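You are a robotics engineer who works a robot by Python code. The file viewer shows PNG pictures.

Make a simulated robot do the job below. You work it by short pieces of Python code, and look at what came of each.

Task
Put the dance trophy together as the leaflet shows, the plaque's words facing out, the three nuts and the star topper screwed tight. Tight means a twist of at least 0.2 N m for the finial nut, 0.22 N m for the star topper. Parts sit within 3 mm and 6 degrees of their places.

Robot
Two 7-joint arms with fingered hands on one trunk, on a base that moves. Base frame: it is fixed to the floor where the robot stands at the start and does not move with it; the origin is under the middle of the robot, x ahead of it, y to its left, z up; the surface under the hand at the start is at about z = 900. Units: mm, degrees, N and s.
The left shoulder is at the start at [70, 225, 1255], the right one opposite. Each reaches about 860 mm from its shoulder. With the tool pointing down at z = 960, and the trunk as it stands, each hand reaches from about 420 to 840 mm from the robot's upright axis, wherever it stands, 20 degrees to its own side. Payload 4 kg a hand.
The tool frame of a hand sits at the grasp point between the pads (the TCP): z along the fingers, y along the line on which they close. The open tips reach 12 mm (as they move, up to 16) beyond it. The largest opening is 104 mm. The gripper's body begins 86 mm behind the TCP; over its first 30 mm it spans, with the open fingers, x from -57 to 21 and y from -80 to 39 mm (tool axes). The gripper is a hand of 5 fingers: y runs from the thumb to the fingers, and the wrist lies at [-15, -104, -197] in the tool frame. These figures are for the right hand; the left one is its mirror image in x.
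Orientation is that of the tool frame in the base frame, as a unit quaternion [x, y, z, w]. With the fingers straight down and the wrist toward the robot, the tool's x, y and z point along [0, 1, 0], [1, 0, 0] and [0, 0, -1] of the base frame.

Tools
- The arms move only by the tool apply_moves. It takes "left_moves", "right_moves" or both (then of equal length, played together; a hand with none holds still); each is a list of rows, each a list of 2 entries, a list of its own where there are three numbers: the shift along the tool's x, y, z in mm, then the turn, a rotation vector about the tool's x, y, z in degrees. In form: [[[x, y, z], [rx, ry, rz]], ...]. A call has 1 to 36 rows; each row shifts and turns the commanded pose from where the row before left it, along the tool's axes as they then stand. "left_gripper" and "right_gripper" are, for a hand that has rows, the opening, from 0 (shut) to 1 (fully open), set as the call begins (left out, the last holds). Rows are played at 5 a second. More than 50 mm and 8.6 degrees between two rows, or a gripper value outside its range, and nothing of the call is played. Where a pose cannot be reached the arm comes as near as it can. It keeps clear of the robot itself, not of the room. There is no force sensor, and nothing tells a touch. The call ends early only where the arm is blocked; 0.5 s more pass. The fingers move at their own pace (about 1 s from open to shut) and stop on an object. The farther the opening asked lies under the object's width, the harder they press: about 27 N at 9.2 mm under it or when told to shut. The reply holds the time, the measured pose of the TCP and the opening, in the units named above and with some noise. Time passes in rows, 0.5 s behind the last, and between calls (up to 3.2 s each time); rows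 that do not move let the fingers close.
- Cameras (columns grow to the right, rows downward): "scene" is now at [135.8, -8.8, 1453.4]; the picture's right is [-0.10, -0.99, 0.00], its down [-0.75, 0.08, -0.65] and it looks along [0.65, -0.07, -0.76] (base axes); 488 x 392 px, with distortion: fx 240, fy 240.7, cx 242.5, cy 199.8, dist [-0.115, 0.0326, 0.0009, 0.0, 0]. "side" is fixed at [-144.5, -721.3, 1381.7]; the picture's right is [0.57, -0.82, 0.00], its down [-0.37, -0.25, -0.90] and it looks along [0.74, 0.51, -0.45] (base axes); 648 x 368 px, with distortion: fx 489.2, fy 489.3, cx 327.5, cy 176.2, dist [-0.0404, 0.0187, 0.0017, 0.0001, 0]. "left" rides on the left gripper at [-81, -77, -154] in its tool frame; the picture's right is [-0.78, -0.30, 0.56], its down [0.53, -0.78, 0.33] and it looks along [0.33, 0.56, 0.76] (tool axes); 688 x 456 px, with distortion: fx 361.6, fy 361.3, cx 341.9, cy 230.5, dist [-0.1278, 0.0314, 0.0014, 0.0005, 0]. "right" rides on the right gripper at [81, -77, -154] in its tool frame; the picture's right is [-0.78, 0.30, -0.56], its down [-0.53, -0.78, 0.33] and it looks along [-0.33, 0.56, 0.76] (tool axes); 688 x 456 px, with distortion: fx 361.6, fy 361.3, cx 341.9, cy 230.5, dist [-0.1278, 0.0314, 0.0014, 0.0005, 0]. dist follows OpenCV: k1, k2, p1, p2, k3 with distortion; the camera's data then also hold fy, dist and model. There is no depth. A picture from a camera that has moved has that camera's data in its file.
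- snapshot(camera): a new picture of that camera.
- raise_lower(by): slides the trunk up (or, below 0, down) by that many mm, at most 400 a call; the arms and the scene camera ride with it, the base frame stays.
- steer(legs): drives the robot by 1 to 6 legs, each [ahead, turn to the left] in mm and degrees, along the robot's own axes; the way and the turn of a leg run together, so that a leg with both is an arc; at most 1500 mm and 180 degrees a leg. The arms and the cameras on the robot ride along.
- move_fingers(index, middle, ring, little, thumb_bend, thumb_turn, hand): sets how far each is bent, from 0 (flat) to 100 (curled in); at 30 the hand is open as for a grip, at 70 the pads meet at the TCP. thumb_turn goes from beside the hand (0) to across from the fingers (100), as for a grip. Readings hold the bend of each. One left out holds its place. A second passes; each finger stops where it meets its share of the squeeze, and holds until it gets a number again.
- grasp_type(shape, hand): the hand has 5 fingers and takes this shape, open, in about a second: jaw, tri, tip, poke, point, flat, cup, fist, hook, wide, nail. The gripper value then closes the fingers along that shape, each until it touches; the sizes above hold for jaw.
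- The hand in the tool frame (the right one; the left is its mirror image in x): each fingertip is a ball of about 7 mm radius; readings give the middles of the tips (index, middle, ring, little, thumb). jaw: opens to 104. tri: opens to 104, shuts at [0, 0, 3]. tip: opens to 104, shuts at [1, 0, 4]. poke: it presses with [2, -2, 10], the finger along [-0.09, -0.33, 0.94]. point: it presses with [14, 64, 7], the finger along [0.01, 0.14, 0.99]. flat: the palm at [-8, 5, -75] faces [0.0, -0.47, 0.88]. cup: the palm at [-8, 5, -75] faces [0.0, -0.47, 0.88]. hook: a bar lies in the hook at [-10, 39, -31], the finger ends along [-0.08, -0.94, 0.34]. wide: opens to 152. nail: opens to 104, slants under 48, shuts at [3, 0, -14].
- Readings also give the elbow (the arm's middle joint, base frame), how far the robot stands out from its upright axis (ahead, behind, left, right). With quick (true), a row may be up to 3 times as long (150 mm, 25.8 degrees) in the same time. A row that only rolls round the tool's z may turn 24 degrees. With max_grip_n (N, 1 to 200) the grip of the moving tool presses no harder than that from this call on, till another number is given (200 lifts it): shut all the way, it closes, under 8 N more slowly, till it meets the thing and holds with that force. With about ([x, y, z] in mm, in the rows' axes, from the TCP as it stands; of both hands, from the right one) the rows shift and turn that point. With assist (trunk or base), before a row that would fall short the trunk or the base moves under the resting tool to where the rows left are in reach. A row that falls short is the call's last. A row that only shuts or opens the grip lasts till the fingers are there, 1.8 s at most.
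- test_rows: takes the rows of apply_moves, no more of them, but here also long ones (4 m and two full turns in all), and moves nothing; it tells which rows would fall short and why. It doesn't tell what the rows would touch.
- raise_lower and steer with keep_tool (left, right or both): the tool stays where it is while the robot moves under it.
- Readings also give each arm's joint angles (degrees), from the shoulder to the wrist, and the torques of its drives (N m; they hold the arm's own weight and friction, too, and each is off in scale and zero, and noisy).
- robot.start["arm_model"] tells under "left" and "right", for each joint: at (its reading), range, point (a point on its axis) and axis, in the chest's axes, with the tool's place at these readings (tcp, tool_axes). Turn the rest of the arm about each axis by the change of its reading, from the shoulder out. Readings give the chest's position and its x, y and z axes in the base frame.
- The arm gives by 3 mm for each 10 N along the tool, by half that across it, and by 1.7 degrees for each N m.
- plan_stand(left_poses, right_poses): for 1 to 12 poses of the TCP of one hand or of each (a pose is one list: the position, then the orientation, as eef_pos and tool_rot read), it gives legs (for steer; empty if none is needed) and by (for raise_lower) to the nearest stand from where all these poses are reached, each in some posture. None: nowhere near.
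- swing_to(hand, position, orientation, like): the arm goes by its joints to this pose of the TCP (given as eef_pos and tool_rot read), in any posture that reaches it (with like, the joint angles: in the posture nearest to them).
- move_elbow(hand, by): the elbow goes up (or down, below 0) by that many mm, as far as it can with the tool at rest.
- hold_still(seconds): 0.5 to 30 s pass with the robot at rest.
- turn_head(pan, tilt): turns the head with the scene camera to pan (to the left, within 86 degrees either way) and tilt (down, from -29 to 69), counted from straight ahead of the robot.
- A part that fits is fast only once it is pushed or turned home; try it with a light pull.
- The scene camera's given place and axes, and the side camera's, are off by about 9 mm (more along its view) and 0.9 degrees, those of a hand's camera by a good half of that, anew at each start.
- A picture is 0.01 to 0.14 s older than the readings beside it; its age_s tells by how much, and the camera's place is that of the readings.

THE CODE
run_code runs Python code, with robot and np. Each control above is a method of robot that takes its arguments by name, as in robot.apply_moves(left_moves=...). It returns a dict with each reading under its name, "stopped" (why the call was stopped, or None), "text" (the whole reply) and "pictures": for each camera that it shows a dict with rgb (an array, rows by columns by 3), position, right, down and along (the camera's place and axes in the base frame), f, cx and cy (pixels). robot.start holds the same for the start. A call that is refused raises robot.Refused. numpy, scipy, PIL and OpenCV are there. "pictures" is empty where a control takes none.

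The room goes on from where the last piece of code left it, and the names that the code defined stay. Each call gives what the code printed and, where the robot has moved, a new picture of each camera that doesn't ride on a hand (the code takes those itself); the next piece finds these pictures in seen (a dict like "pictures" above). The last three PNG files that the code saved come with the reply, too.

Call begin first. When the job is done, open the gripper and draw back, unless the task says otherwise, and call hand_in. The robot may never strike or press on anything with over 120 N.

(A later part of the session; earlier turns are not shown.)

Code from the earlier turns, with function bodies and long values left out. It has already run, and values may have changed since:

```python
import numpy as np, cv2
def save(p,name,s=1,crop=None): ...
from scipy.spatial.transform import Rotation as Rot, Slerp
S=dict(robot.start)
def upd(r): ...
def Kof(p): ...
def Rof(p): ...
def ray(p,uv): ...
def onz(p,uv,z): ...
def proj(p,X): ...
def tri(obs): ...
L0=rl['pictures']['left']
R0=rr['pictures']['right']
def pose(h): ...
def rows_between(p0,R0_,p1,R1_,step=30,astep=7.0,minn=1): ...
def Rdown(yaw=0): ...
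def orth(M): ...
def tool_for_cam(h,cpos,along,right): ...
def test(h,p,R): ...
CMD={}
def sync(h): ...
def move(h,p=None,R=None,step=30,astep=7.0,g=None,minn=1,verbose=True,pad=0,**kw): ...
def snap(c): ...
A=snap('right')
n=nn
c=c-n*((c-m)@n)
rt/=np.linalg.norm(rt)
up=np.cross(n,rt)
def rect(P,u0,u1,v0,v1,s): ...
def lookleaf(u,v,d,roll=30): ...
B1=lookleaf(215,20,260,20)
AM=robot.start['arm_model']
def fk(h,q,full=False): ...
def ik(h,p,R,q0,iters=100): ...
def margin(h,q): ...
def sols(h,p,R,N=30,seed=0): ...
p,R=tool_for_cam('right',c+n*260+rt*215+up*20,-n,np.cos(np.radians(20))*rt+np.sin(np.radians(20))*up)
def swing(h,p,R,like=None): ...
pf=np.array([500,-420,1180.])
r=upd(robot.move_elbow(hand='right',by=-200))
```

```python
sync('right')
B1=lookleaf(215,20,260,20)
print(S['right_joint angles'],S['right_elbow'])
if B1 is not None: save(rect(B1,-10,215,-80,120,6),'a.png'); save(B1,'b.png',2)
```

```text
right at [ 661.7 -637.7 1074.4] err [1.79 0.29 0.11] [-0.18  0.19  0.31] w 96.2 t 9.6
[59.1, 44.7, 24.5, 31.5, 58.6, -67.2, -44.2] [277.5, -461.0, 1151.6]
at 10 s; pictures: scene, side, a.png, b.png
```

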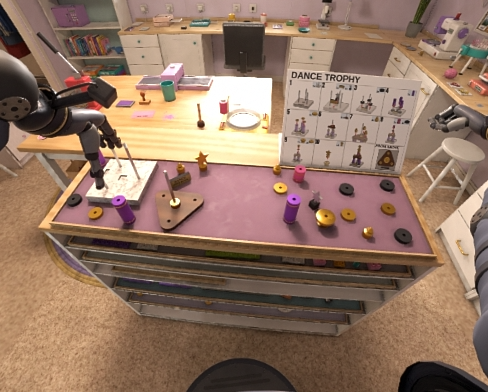

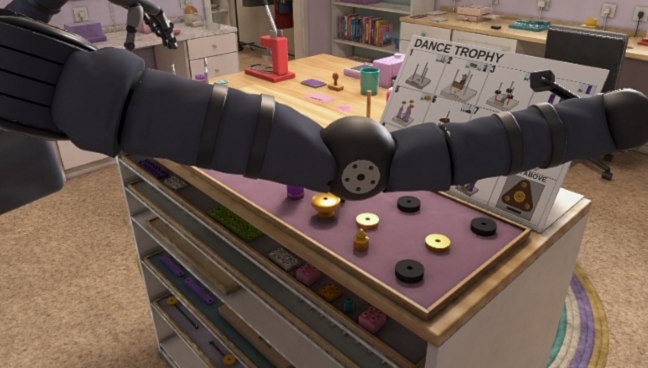

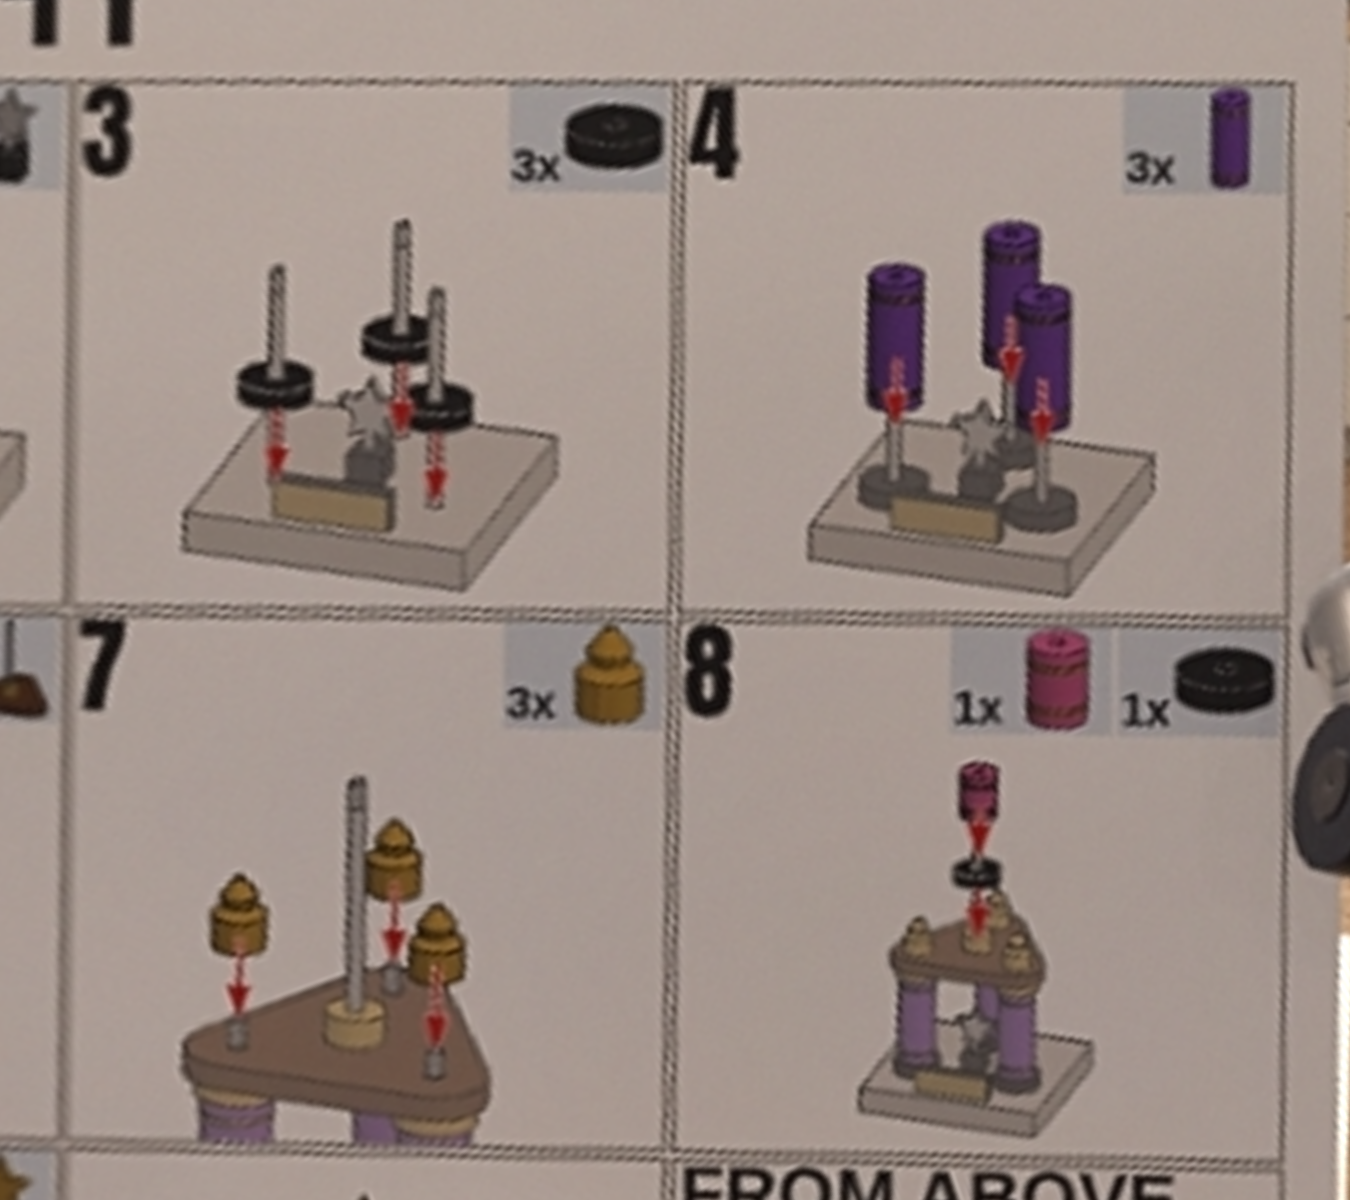

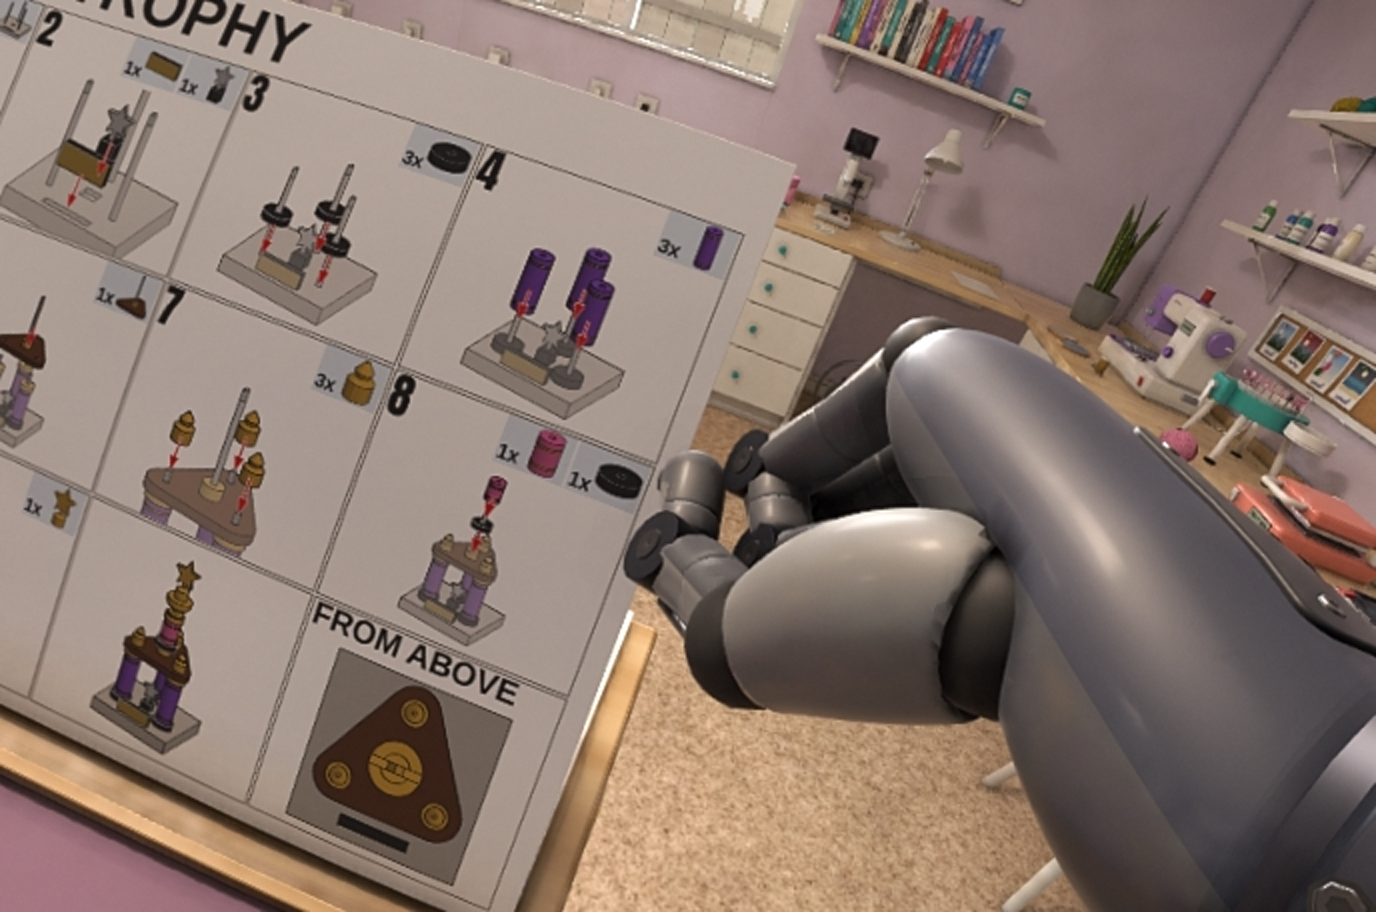

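```python
save(rect(B1,0,215,-165,-60,6),'c.png')
B2=lookleaf(-10,20,255,20)
print(S['right_joint angles'],S['right_elbow'])
if B2 is not None: save(rect(B2,-205,5,-70,120,6),'a.png'); save(rect(B2,-205,5,-165,-60,6),'b.png')
```

```text
right at [ 704.8 -416.3 1070.5] err [ 0.32  1.11 -1.31] [-0.23 -0.01  0.09] w 96.2 t 11.7
[39.2, 22.6, 18.6, 78.8, 41.9, -64.8, -9.3] [276.5, -357.6, 1029.3]
at 12 s; pictures: scene, side, c.png, a.png, b.png
```

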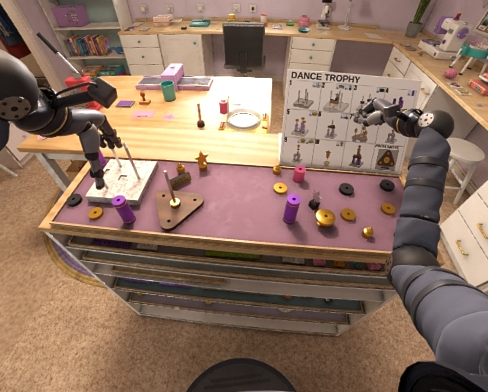

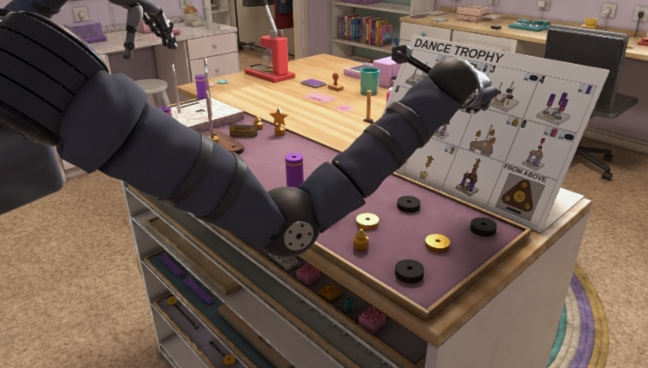

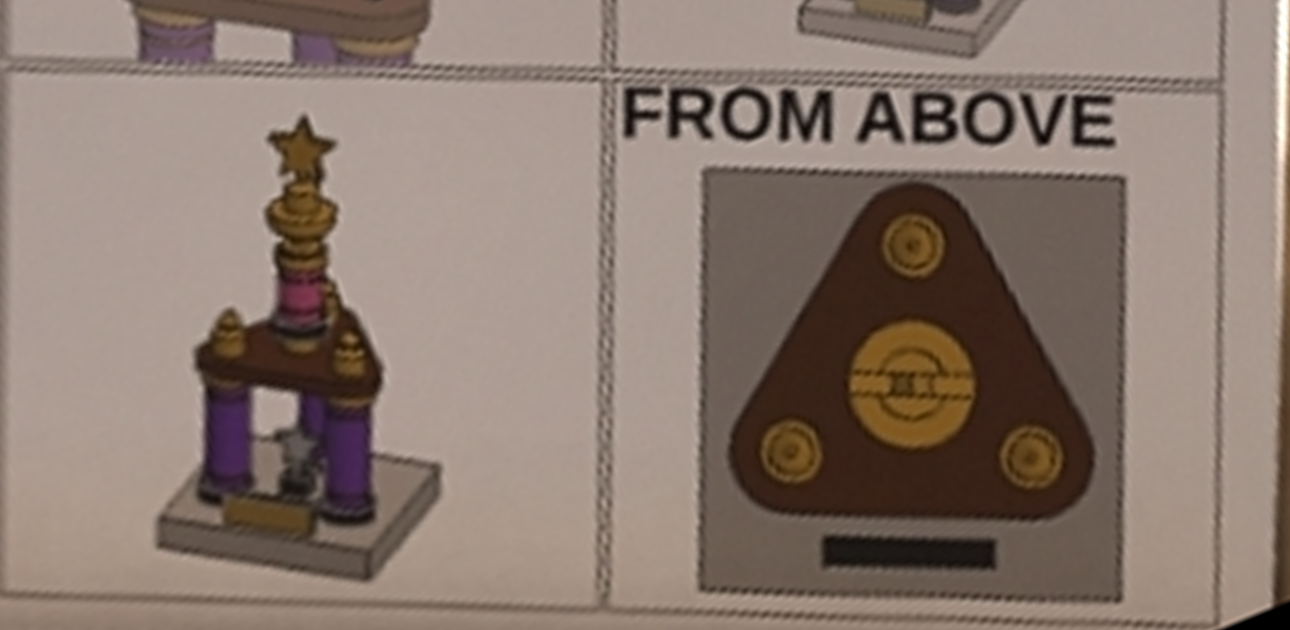

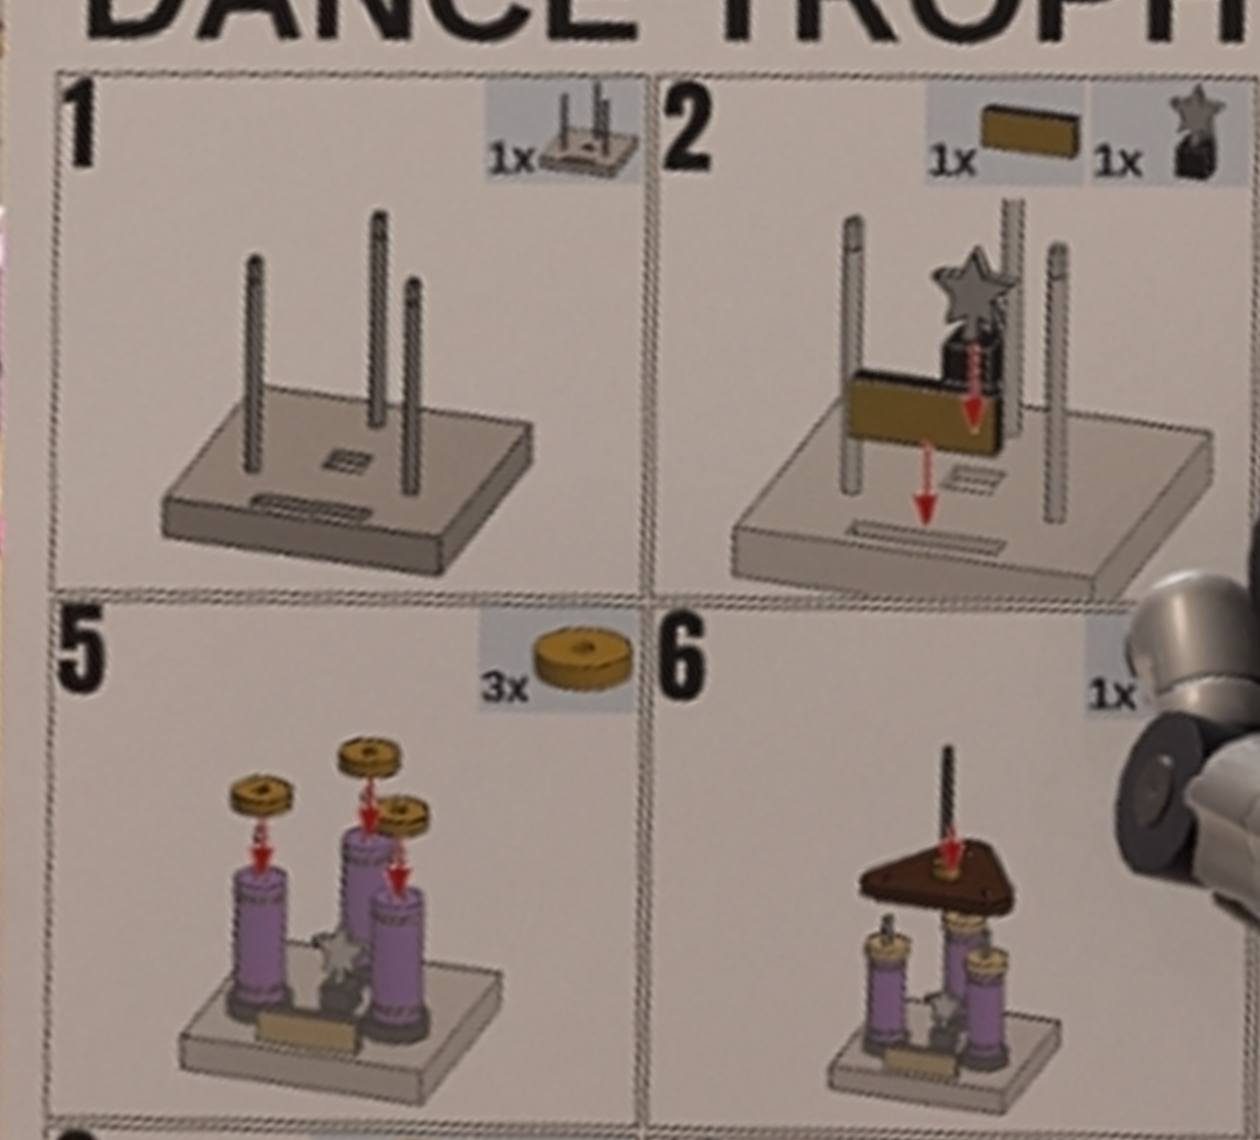

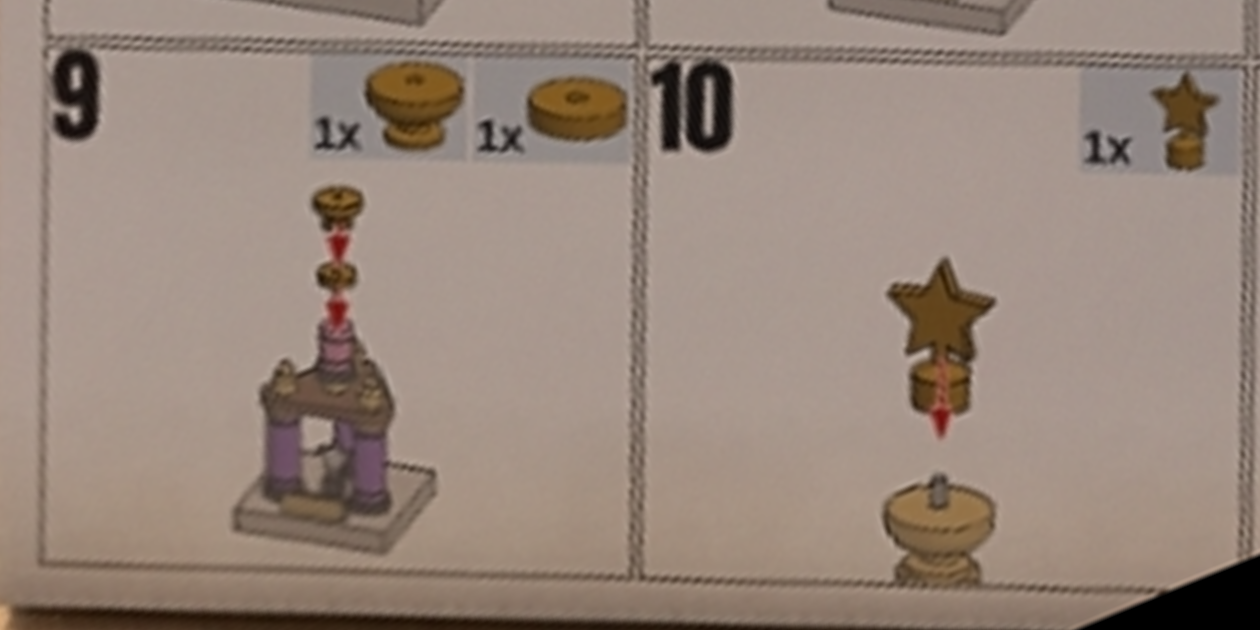

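```python
move('right',[560,-380,1130],Rdown(10))
r=upd(robot.move_elbow(hand='right',by=120)); print(S['right_joint angles'],S['right_elbow'])
V={'right':[],'left':[]}
def view(h,name=None):
    P=snap(h);P['tp'],P['tR']=pose(h);P['hand']=h;V[h].append(P)
    if name: save(P,name,2)
    return P
def safe_move(h,p,R,**kw):
    t=test(h,p,R)
    if 'every row' not in t: print(t.split('\n')[0]); return False
    move(h,p,R,**kw); return True
for p,yaw in [([560,-380,1100],10),([560,-440,1080],-20),([520,-480,1060],20),([600,-330,1100],50),([560,-250,1090],80),([520,-200,1090],30),([520,-250,1100],-25)]:
    if safe_move('right',p,Rdown(yaw),pad=2): view('right'); print(S['right_joint angles'],S['right_elbow'])
def mosaic(Ps,name,cols=2,s=1):
    ims=[(P['rgb'] if isinstance(P,dict) else P) for P in Ps]
    while len(ims)%cols: ims.append(np.zeros_like(ims[0]))
    im=np.vstack([np.hstack(ims[i:i+cols]) for i in range(0,len(ims),cols)])
    save(im,name,s)
mosaic(V['right'][:4],'a.png'); mosaic(V['right'][4:],'b.png')
```

```text
right at [ 560.4 -380.4 1129.9] err [ 0.4 -0.4 -0.1] [-0.15 -0.18 -0.02] w 96.2 t 13.4
[62.2, 67.4, -40.9, 100.6, 72.8, -78.9, 16.0] [201.1, -524.4, 1200.6]
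right at [ 561.8 -380.5 1099.4] err [ 1.8 -0.5 -0.6] [-0.16 -0.01 -0.02] w 96.2 t 15.9
[59.4, 69.1, -43.6, 101.5, 72.1, -73.5, 16.7] [192.8, -526.9, 1198.6]
right at [ 561.7 -439.8 1080. ] err [1.7 0.2 0. ] [-0.13  0.19  0.05] w 96.2 t 17.3
[56.9, 70.8, -44.8, 102.0, 56.2, -79.1, 44.9] [180.7, -532.7, 1199.1]
right at [ 520.8 -479.4 1061.5] err [0.8 0.6 1.5] [0.23 0.12 0.2 ] w 96.2 t 19.0
[47.5, 82.7, -41.7, 92.6, 94.2, -60.1, -14.5] [121.5, -550.4, 1226.3]
right at [ 601.6 -329.3 1099.3] err [ 1.6  0.7 -0.7] [-0.28  0.23  0.38] w 96.2 t 20.9
[67.2, 54.0, -45.0, 79.9, 90.6, -81.2, -31.1] [263.3, -481.7, 1184.2]
right at [ 560.8 -249.7 1089.4] err [ 0.8  0.3 -0.6] [-0.11  0.01  0.24] w 96.2 t 22.5
[66.8, 47.8, -46.4, 83.0, 99.6, -89.7, -49.1] [288.7, -462.4, 1174.5]
right at [ 521.2 -199.5 1090.5] err [1.2 0.5 0.5] [-0.2   0.11  0.16] w 96.2 t 24.5
[63.8, 55.6, -50.4, 116.4, 69.3, -77.9, 23.2] [255.0, -489.2, 1173.9]
right at [ 522.4 -248.7 1099. ] err [ 2.4  1.3 -1. ] [ 0.03 -0.25 -0.  ] w 96.2 t 26.6
[69.1, 51.1, -55.5, 120.7, 48.3, -107.2, 76.5] [280.5, -468.7, 1180.8]
at 27 s; pictures: scene, side, a.png, b.png
```

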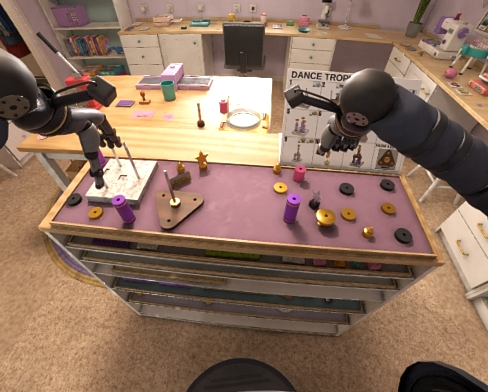

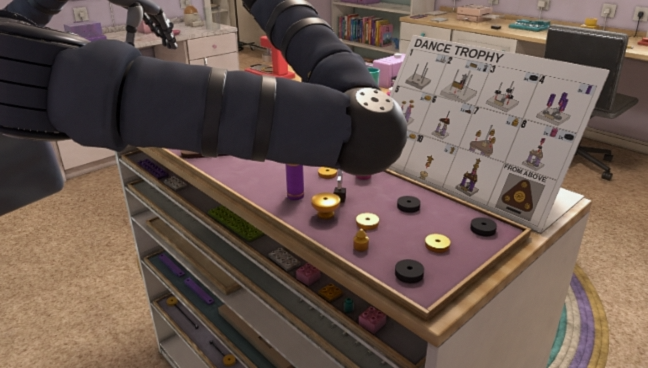

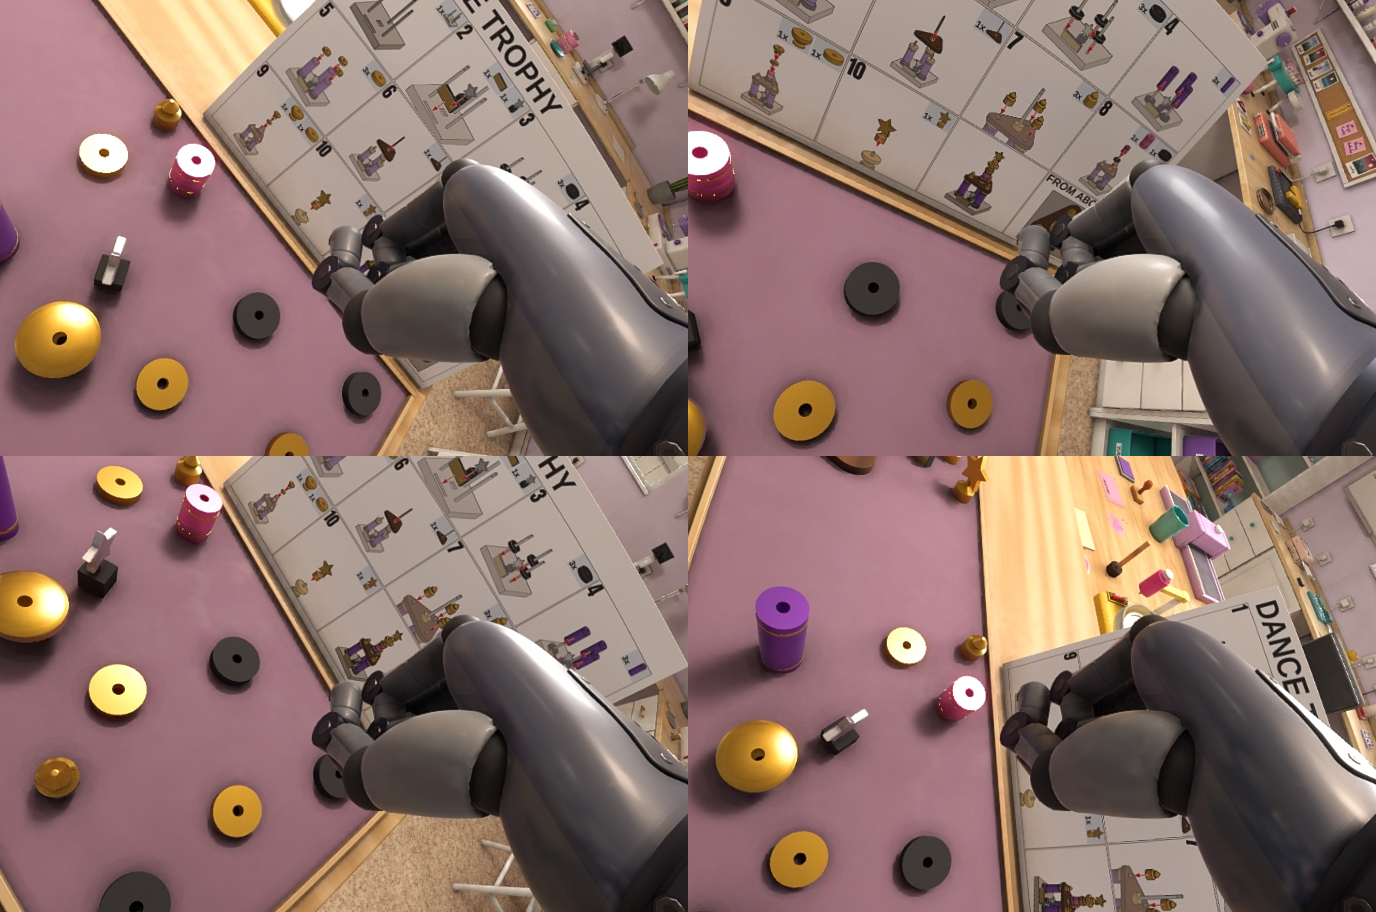

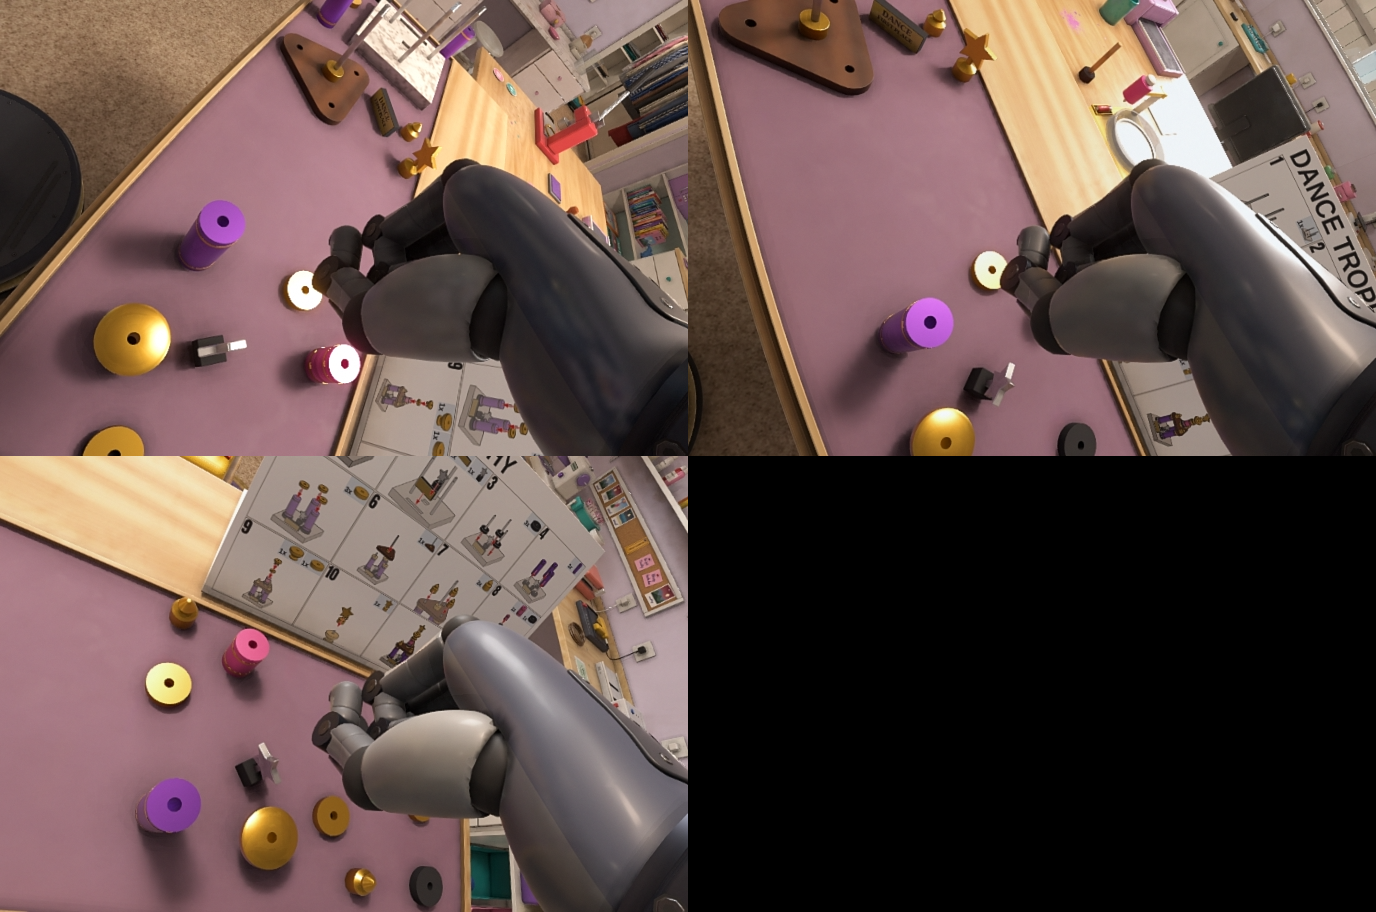

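```python
from scipy.optimize import least_squares
for P in (R0,A,B1,B2): P['hand']='right'
L0['hand']='left'
def handmask(h):
    m=np.full((456,688),255,np.uint8)
    poly=np.array([(270,456),(270,380),(300,300),(300,220),(350,190),(440,150),(520,160),(688,290),(688,456)],np.int32)
    if h=='left': poly[:,0]=687-poly[:,0]
    cv2.fillPoly(m,[poly],0); return m
sift=cv2.SIFT_create(nfeatures=3000,contrastThreshold=0.02)
def feats(P):
    if 'kp' not in P:
        g=cv2.cvtColor(P['rgb'],cv2.COLOR_RGB2GRAY)
        k,d=sift.detectAndCompute(g,handmask(P['hand']));P['kp']=np.array([x.pt for x in k])-0.25;P['de']=d
        P['nrm']=cv2.undistortPointsIter(P['kp'].reshape(-1,1,2),Kof(P),np.array(P['dist'],float),None,None,(3,50,1e-9)).reshape(-1,2)
    return P['nrm'],P['de']
def matches(Ps):
    M=[];bf=cv2.BFMatcher()
    for i in range(len(Ps)):
        for j in range(i+1,len(Ps)):
            a,da=feats(Ps[i]);b,db=feats(Ps[j])
            mm=[m for m,k in bf.knnMatch(da,db,k=2) if m.distance<0.72*k.distance]
            if len(mm)<5: continue
            M.append((i,j,np.array([np.r_[a[m.queryIdx],1] for m in mm]),np.array([np.r_[b[m.trainIdx],1] for m in mm])))
    return M
def corr_pose(P,x):
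    R=Rof(P).T  # cam->world
    return np.array(P['position'])+R@x[:3], R@Rot.from_rotvec(np.radians(x[3:6])).as_matrix()
def epi(poses,M):
    out=[]
    for i,j,a,b in M:
        (ti,Ri),(tj,Rj)=poses[i],poses[j]
        t=tj-ti;t=t/np.linalg.norm(t);T=np.array([[0,-t[2],t[1]],[t[2],0,-t[0]],[-t[1],t[0],0]])
        E=Ri.T@T@Rj;Eb=b@E.T;Ea=a@E
        out.append(361*np.sum(a*Eb,1)/np.sqrt(Eb[:,0]**2+Eb[:,1]**2+Ea[:,0]**2+Ea[:,1]**2))
    return out
def calib(Ps,sig=(0.3,0.05)):
    M=matches(Ps)
    e=epi([corr_pose(P,np.zeros(6)) for P in Ps],M)
    M=[(i,j,a[np.abs(r)<15],b[np.abs(r)<15]) for (i,j,a,b),r in zip(M,e)]
    N=len(Ps)
    def poses(x,per): return [corr_pose(P,x[:6]+(x[6+6*k:12+6*k] if per else 0)) for k,P in enumerate(Ps)]
    s=least_squares(lambda x:np.concatenate(epi(poses(x,False),M)),np.zeros(6),loss='cauchy',f_scale=0.7)
    e=epi(poses(s.x,False),M);print('shared',s.x,'median',np.median(np.abs(np.concatenate(e))),len(np.concatenate(e)))
    M=[(i,j,a[np.abs(r)<2.5],b[np.abs(r)<2.5]) for (i,j,a,b),r in zip(M,e)]
    w=np.tile([1/sig[0]]*3+[1/sig[1]]*3,N)
    def f(x):
        r=np.concatenate(epi(poses(x,True),M))/0.5
        r=np.sign(r)*np.sqrt(np.log1p(r*r))
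        return np.r_[r,x[6:]*w,x[:3]/5,x[3:6]/0.6]
    s=least_squares(f,np.r_[s.x,np.zeros(6*N)])
    e=epi(poses(s.x,True),M);print('per-view',s.x[:6],'median',np.median(np.abs(np.concatenate(e))))
    print('sd',np.sqrt(np.diag(np.linalg.inv(s.jac.T@s.jac)))[:6]);print(s.x[6:].reshape(-1,6))
    return s.x[:6]
xr=calib([R0,A,B1,B2]+V['right'])
for P in V['right']:
    print(P['tR'].T@(P['position']-P['tp']),P['age_s'])
```

```text
shared [-4.96 -2.6   6.11 -0.37  0.33  0.1 ] median 0.6023379284456363 5837
per-view [-1.44 -2.08  6.62 -0.45  0.09  0.16] median 0.12138282467563118
sd [0.33 0.31 0.47 0.04 0.04 0.04]
[[-0.34 -0.26  0.19  0.01  0.01  0.  ]
 [ 1.14  0.97  0.65 -0.11 -0.07  0.12]
 [-0.    0.03 -0.37  0.05 -0.08  0.02]
 [-0.65 -0.54  0.32 -0.02  0.02 -0.03]
 [-0.06  0.57 -0.74 -0.05  0.09 -0.08]
 [-0.3   0.72 -0.02  0.03  0.04 -0.04]
 [-0.43 -0.61  0.33  0.02 -0.05 -0.06]
 [ 0.11 -0.21  0.02 -0.   -0.01 -0.01]
 [ 0.16  0.07 -0.11 -0.01 -0.04  0.03]
 [ 0.18 -0.13 -0.72  0.03  0.08 -0.02]
 [ 0.19 -0.62  0.47  0.04  0.01  0.07]]
[  82.09  -76.09 -154.41] 0.032
[  81.14  -77.01 -154.29] 0.044
[  80.2   -76.33 -153.2 ] 0.04
[  81.79  -77.16 -154.23] 0.051
[  81.13  -76.56 -154.66] 0.047
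[  80.73  -76.51 -152.6 ] 0.025
[  80.33  -79.41 -154.72] 0.052
at 27 s; pictures: none, as the robot has not moved
```

```python
print(CMD['right'][0])
for i in range(4):
    P=snap('right'); r=upd(robot.hold_still(seconds=0.5)); p,R=pose('right')
    Rt=Rof(P).T@np.array([[-0.7766, 0.2957, -0.5563], [-0.5341, -0.7773, 0.3325], [-0.3341, 0.5554, 0.7615]])
    print(S['time_s'],p,P['position'],P['position']-Rt@np.array([81,-77,-154]),np.degrees(Rot.from_matrix(orth(Rt)@R.T).as_rotvec()),S['chest position'],S['right_joint angles'],fk('right',S['right_joint angles'])[0])
print(V['right'][-1]['position'])
np.set_printoptions(precision=5); print(P['position'],P['right'],S['right_tool_rot'],S['right_eef_pos']); np.set_printoptions(precision=2)
```

```text
[ 520. -250. 1100.]
27.1 [ 522.4 -248.7 1098.8] [ 483.7 -142.4 1253.6] [ 520.07 -248.22 1099.72] [ 0.05 -0.05  0.04] [0.0, -0.3, 1249.1] [69.1, 51.1, -55.5, 120.6, 48.3, -107.2, 76.4] [ 520.6  -249.35 1098.99]
27.6 [ 522.4 -248.6 1098.8] [ 483.7 -142.3 1253.4] [ 520.11 -248.19 1099.57] [ 0.    0.   -0.02] [0.0, -0.3, 1249.1] [69.1, 51.1, -55.5, 120.6, 48.3, -107.2, 76.4] [ 520.6  -249.35 1098.99]
28.1 [ 522.4 -248.6 1098.8] [ 483.6 -142.2 1253.4] [ 520.07 -248.08 1099.57] [-0.   -0.    0.01] [0.0, -0.3, 1249.1] [69.1, 51.1, -55.5, 120.6, 48.3, -107.2, 76.4] [ 520.6  -249.35 1098.99]
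28.6 [ 522.4 -248.7 1098.8] [ 483.6 -142.3 1253.4] [ 520.07 -248.18 1099.57] [-0.   -0.    0.01] [0.0, -0.3, 1249.1] [69.1, 51.1, -55.5, 120.6, 48.3, -107.2, 76.4] [ 520.6  -249.35 1098.99]
[ 483.7 -142.4 1253.6]
[ 483.6 -142.3 1253.4] [-0.0581 -0.8287  0.5567] [0.842, 0.539, 0.001, 0.001] [522.4, -248.7, 1098.8]
at 29 s; pictures: scene, side
```

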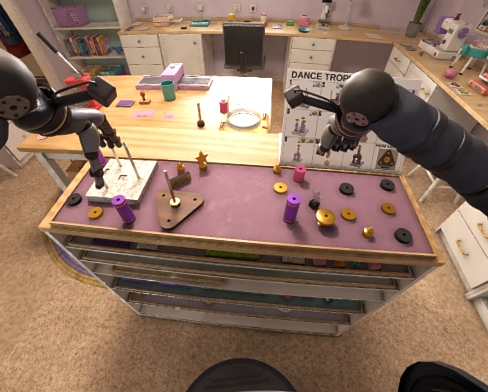

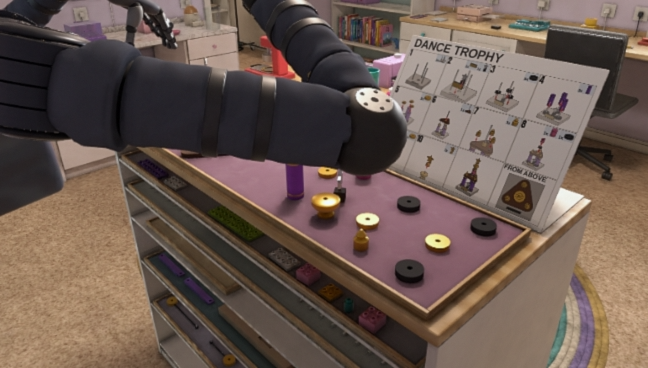

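```python
Ps=V['right'][:7]
M=matches(Ps)
e=epi([corr_pose(P,xr) for P in Ps],M)
M=[(i,j,a[np.abs(r)<4],b[np.abs(r)<4]) for (i,j,a,b),r in zip(M,e)]
print([(i,j,len(a)) for i,j,a,b in M])
Rct=orth(np.array([[-0.7766, 0.2957, -0.5563], [-0.5341, -0.7773, 0.3325], [-0.3341, 0.5554, 0.7615]]))
cm=[([560,-380,1100],10),([560,-440,1080],-20),([520,-480,1060],20),([600,-330,1100],50),([560,-250,1090],80),([520,-200,1090],30),([520,-250,1100],-25)]
qs=[[59.4, 69.1, -43.6, 101.5, 72.1, -73.5, 16.7],[56.9, 70.8, -44.8, 102.0, 56.2, -79.1, 44.9],[47.5, 82.7, -41.7, 92.6, 94.2, -60.1, -14.5],[67.2, 54.0, -45.0, 79.9, 90.6, -81.2, -31.1],[66.8, 47.8, -46.4, 83.0, 99.6, -89.7, -49.1],[63.8, 55.6, -50.4, 116.4, 69.3, -77.9, 23.2],[69.1, 51.1, -55.5, 120.7, 48.3, -107.2, 76.5]]
t0=np.array([81,-77,-154.])
def mk(p,R): 
    Rc=Rct@R.T; return dict(position=np.array(p)+R@t0,right=Rc[0],down=Rc[1],along=Rc[2])
src={'cam':Ps,'eef':[mk(P['tp'],P['tR']) for P in Ps],'cmd':[mk(p,Rdown(y)) for p,y in cm],'fk':[mk(*fk('right',q)) for q in qs]}
for k,Q in src.items():
    s=least_squares(lambda x:np.concatenate(epi([corr_pose(P,x) for P in Q],M)),xr,loss='cauchy',f_scale=1.0)
    print(k,s.x,np.median(np.abs(s.fun)),np.mean(np.minimum(np.abs(s.fun),3)))
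for k in range(7):
    Rt=Rof(Ps[k]).T@Rct
    print(Ps[k]['position']-Rt@t0-cm[k][0],Ps[k]['tp']-cm[k][0],fk('right',qs[k])[0]-cm[k][0], np.degrees(Rot.from_matrix(orth(Rt)@Rdown(cm[k][1]).T).as_rotvec()),np.degrees(Rot.from_matrix(fk('right',qs[k])[1]@Rdown(cm[k][1]).T).as_rotvec()))
```

```text
[(0, 1, 83), (0, 2, 178), (0, 3, 39), (0, 4, 10), (0, 5, 23), (0, 6, 150), (1, 2, 176), (1, 3, 6), (1, 4, 0), (1, 5, 0), (1, 6, 213), (2, 3, 6), (2, 4, 3), (2, 5, 0), (2, 6, 156), (3, 4, 31), (3, 5, 66), (3, 6, 2), (4, 5, 7), (4, 6, 1), (5, 6, 2)]
cam [  93.41  -56.16 -121.52    0.08   -0.34   -0.63] 0.26999716480733377 0.4589173193797895
eef [-183.67  107.2   257.35   -0.7     0.52    0.86] 0.2761002658957213 0.44495238787261787
cmd [ 46.93 -30.67 -61.03  -0.17   0.37   0.01] 0.37025969250687163 0.5779378239407715
fk [-117.57   65.82  176.11   -1.29   -0.66    0.42] 0.47899157530128544 0.6545504605781785
[ 2.7   1.12 -0.25] [ 1.8 -0.5 -0.6] [ 1.28 -1.18 -3.53] [-0.04 -0.07  0.02] [-0.11 -0.04 -0.11]
[1.67 0.33 0.26] [1.7 0.2 0. ] [ 0.3  -0.78 -4.01] [-0.11  0.17 -0.01] [-0.14  0.21 -0.  ]
[2.25 0.1  1.03] [0.8 0.6 1.5] [ 2.1   0.02 -2.07] [ 0.2  -0.06  0.26] [ 0.17 -0.07  0.11]
[ 1.01  1.27 -0.39] [ 1.6  0.7 -0.7] [ 1.1   0.86 -2.22] [-0.25  0.18  0.42] [-0.21  0.16  0.38]
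[ 0.33  0.99 -0.09] [ 0.8  0.3 -0.6] [ 0.28  0.82 -3.49] [-0.1   0.11  0.36] [-0.14  0.12  0.33]
[ 1.87  0.77 -0.88] [1.2 0.5 0.5] [ 0.43 -0.32 -1.34] [-0.08  0.07  0.13] [-0.13 -0.    0.05]
[ 0.07  1.78 -0.29] [ 2.4  1.3 -1. ] [ 0.34  1.07 -0.89] [ 0.02 -0.21  0.13] [ 0.04 -0.24  0.12]
at 29 s; pictures: none, as the robot has not moved
```

```python
def view(h,name=None):
    P=snap(h);P['tp'],P['tR']=pose(h);P['hand']=h;P['q']=list(S[h+'_joint angles']);P['fk']=fk(h,P['q']);P['cmd']=CMD[h];P['t']=S['time_s'];V[h].append(P)
    if name: save(P,name,2)
    return P
r=upd(robot.grasp_type(shape='fist',hand='left')); sync('left')
def tiltR(yaw,ax=0,ay=0):
    return Rdown(yaw)@Rot.from_rotvec(np.radians([ax,ay,0])).as_matrix()
for p,R in [([560,250,1130],Rdown(0)),([640,380,1130],Rdown(0)),([640,420,1120],Rdown(-40)),([560,400,1110],Rdown(-75)),([700,330,1130],tiltR(-30,15,-15)),([660,250,1140],tiltR(-20,20,0)),([600,150,1130],tiltR(-20,0,-20)),([600,330,1130],tiltR(20,0,20))]:
    if safe_move('left',p,R,pad=2): view('left'); print(S['left_joint angles'],S['left_elbow'])
mosaic(V['left'][:4],'a.png'); mosaic(V['left'][4:],'b.png')
```

```text
left at [ 559.6  251.3 1128.6] err [-0.4  1.3 -1.4] [0.   0.   0.08] w 96.1 t 31.6
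[66.2, 50.6, -44.8, 111.2, 55.7, -94.6, 44.3] [277.3, 472.2, 1176.5]
left at [ 640.2  381.4 1130.1] err [0.2 1.4 0.1] [0.   0.   0.08] w 96.1 t 33.3
[68.2, 52.6, -41.7, 84.1, 59.1, -83.3, 18.8] [272.3, 477.0, 1185.6]
left at [ 639.8  418.7 1118.9] err [-0.2 -1.3 -1.1] [-0.06 -0.15 -0.2 ] w 96.1 t 35.0
[72.6, 50.4, -39.5, 59.9, 83.8, -85.8, -38.2] [286.5, 471.2, 1198.1]
left at [ 560.5  402.2 1109.7] err [ 0.5  2.2 -0.3] [-0.03  0.23 -0.18] w 96.1 t 36.7
[65.9, 54.2, -35.5, 66.5, 97.8, -101.2, -64.3] [264.8, 486.6, 1187.2]
left hand would fall short: row 6 (row 6: the arm is stretched; short by 13.0 mm and 4.0 degrees; no clear posture reaches the last pose from here; it does with the base 100.0 mm ahead and 0.0 to the left; it does with the tool turned by [25.0, -15.0, -8.0] degrees about the base axes; with assist the robot looks for a place from which the rows are in reach)
left at [ 658.   252.1 1141.5] err [-2.   2.1  1.5] [-0.04  0.03  0.07] w 96.1 t 39.2
[83.6, 28.7, -52.9, 59.1, 64.9, -98.5, 2.8] [367.5, 368.4, 1235.7]
left at [ 599.   151.5 1129.1] err [-1.   1.5 -0.9] [-0.19 -0.06 -0.24] w 96.1 t 40.8
[63.7, 39.3, -40.5, 94.7, 72.1, -80.3, 27.6] [312.3, 427.3, 1153.6]
left at [ 597.8  330.6 1129.8] err [-2.2  0.6 -0.2] [-0.02  0.13 -0.13] w 96.1 t 43.0
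[76.4, 45.0, -59.3, 97.1, 38.7, -107.7, 45.5] [310.6, 449.4, 1207.0]
at 43 s; pictures: scene, side, a.png, b.png
```

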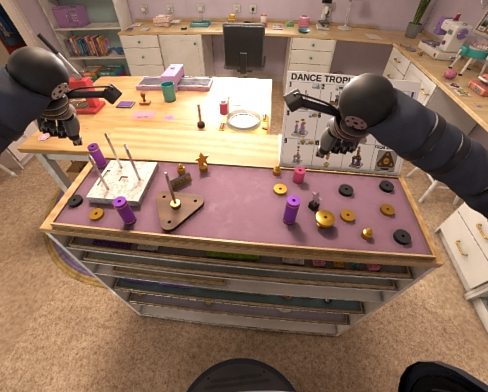

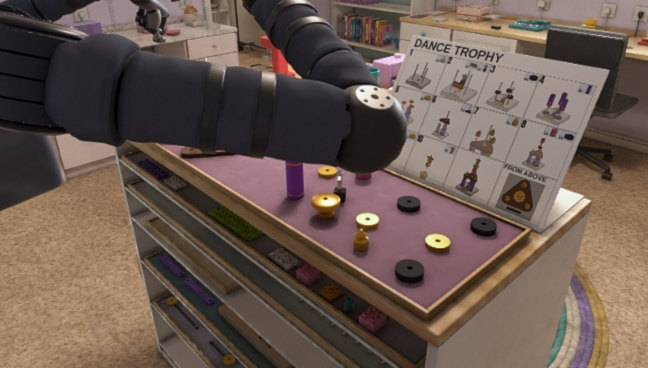

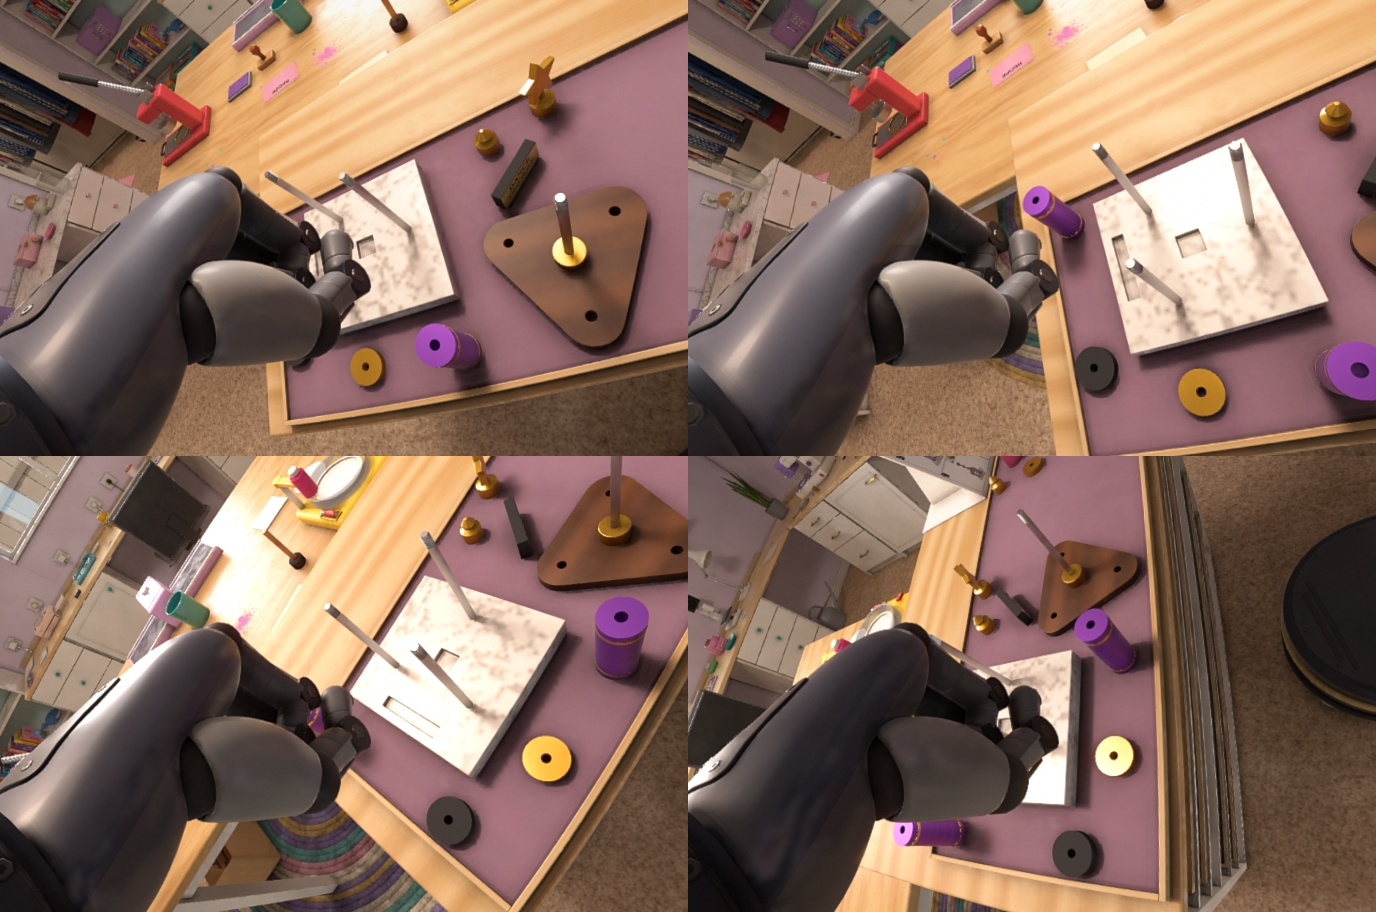

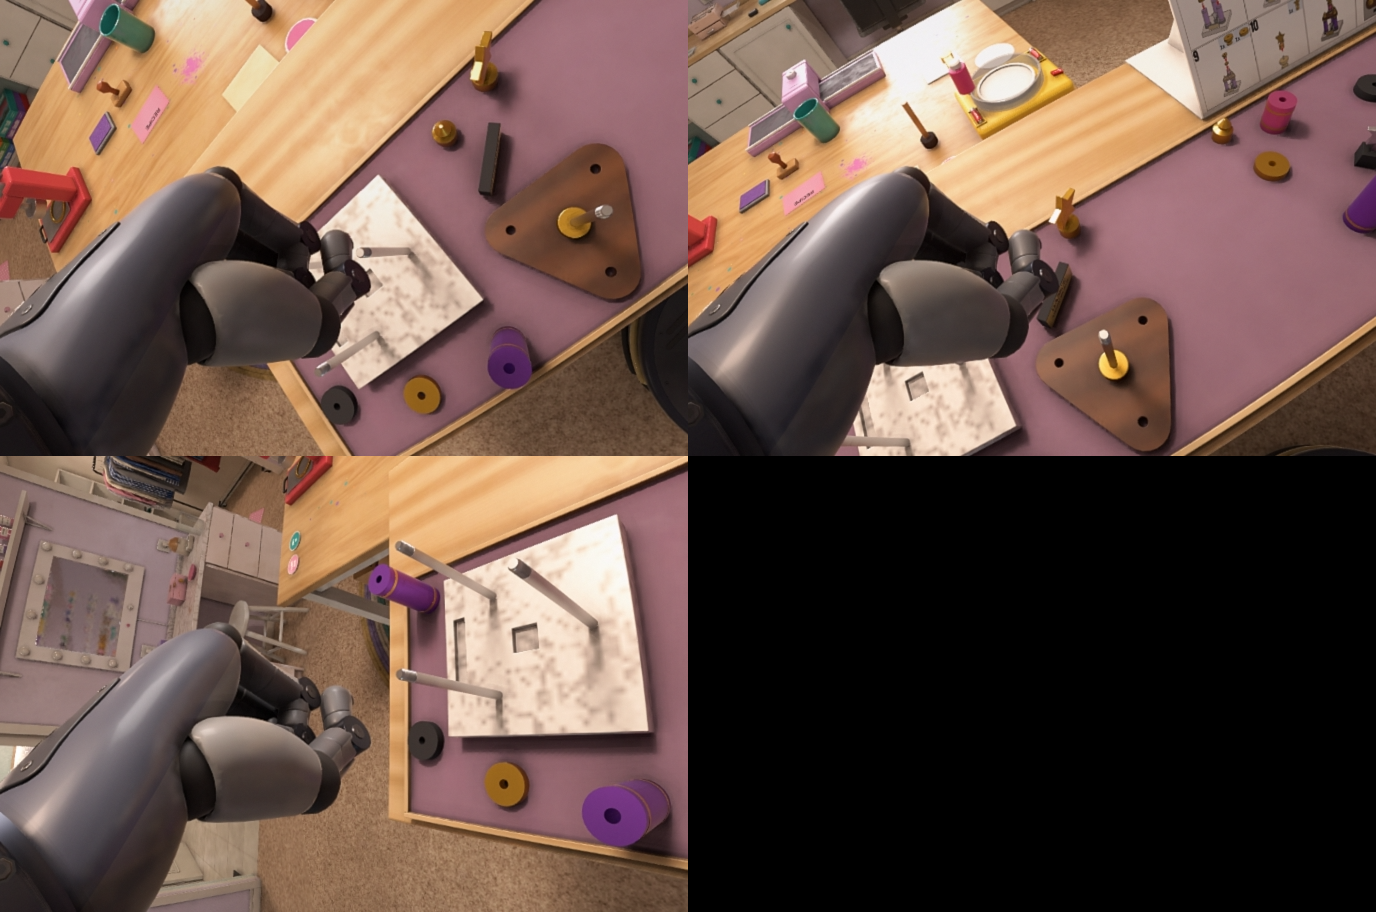

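```python
xl=calib([L0]+V['left'],sig=(0.6,0.05))
save(V['left'][6],'a.png',4,(350,30,688,400))
save(V['left'][1],'b.png',4,(320,100,688,430))
```

```text
shared [ 4.11 -3.83  4.78 -0.18  0.12  0.14] median 0.5927909820915975 1814
per-view [ 3.25 -3.17  5.94 -0.16  0.12  0.07] median 0.14932077744999123
sd [0.9  0.77 0.94 0.06 0.07 0.07]
[[ 0.24  0.25 -0.74 -0.04  0.   -0.01]
 [ 0.3   0.13  0.11  0.13  0.01  0.03]
 [ 0.19  0.09 -0.41 -0.03  0.03  0.04]
 [ 0.09 -0.16  0.   -0.01  0.04 -0.01]
 [-0.27 -0.11  0.11  0.01 -0.03  0.03]
 [-0.31  0.4   0.22  0.01  0.01  0.  ]
 [-0.03 -0.04  0.01 -0.05 -0.04 -0.04]
 [-0.16 -0.61  0.78 -0.02 -0.02 -0.03]]
at 43 s; pictures: a.png, b.png
```

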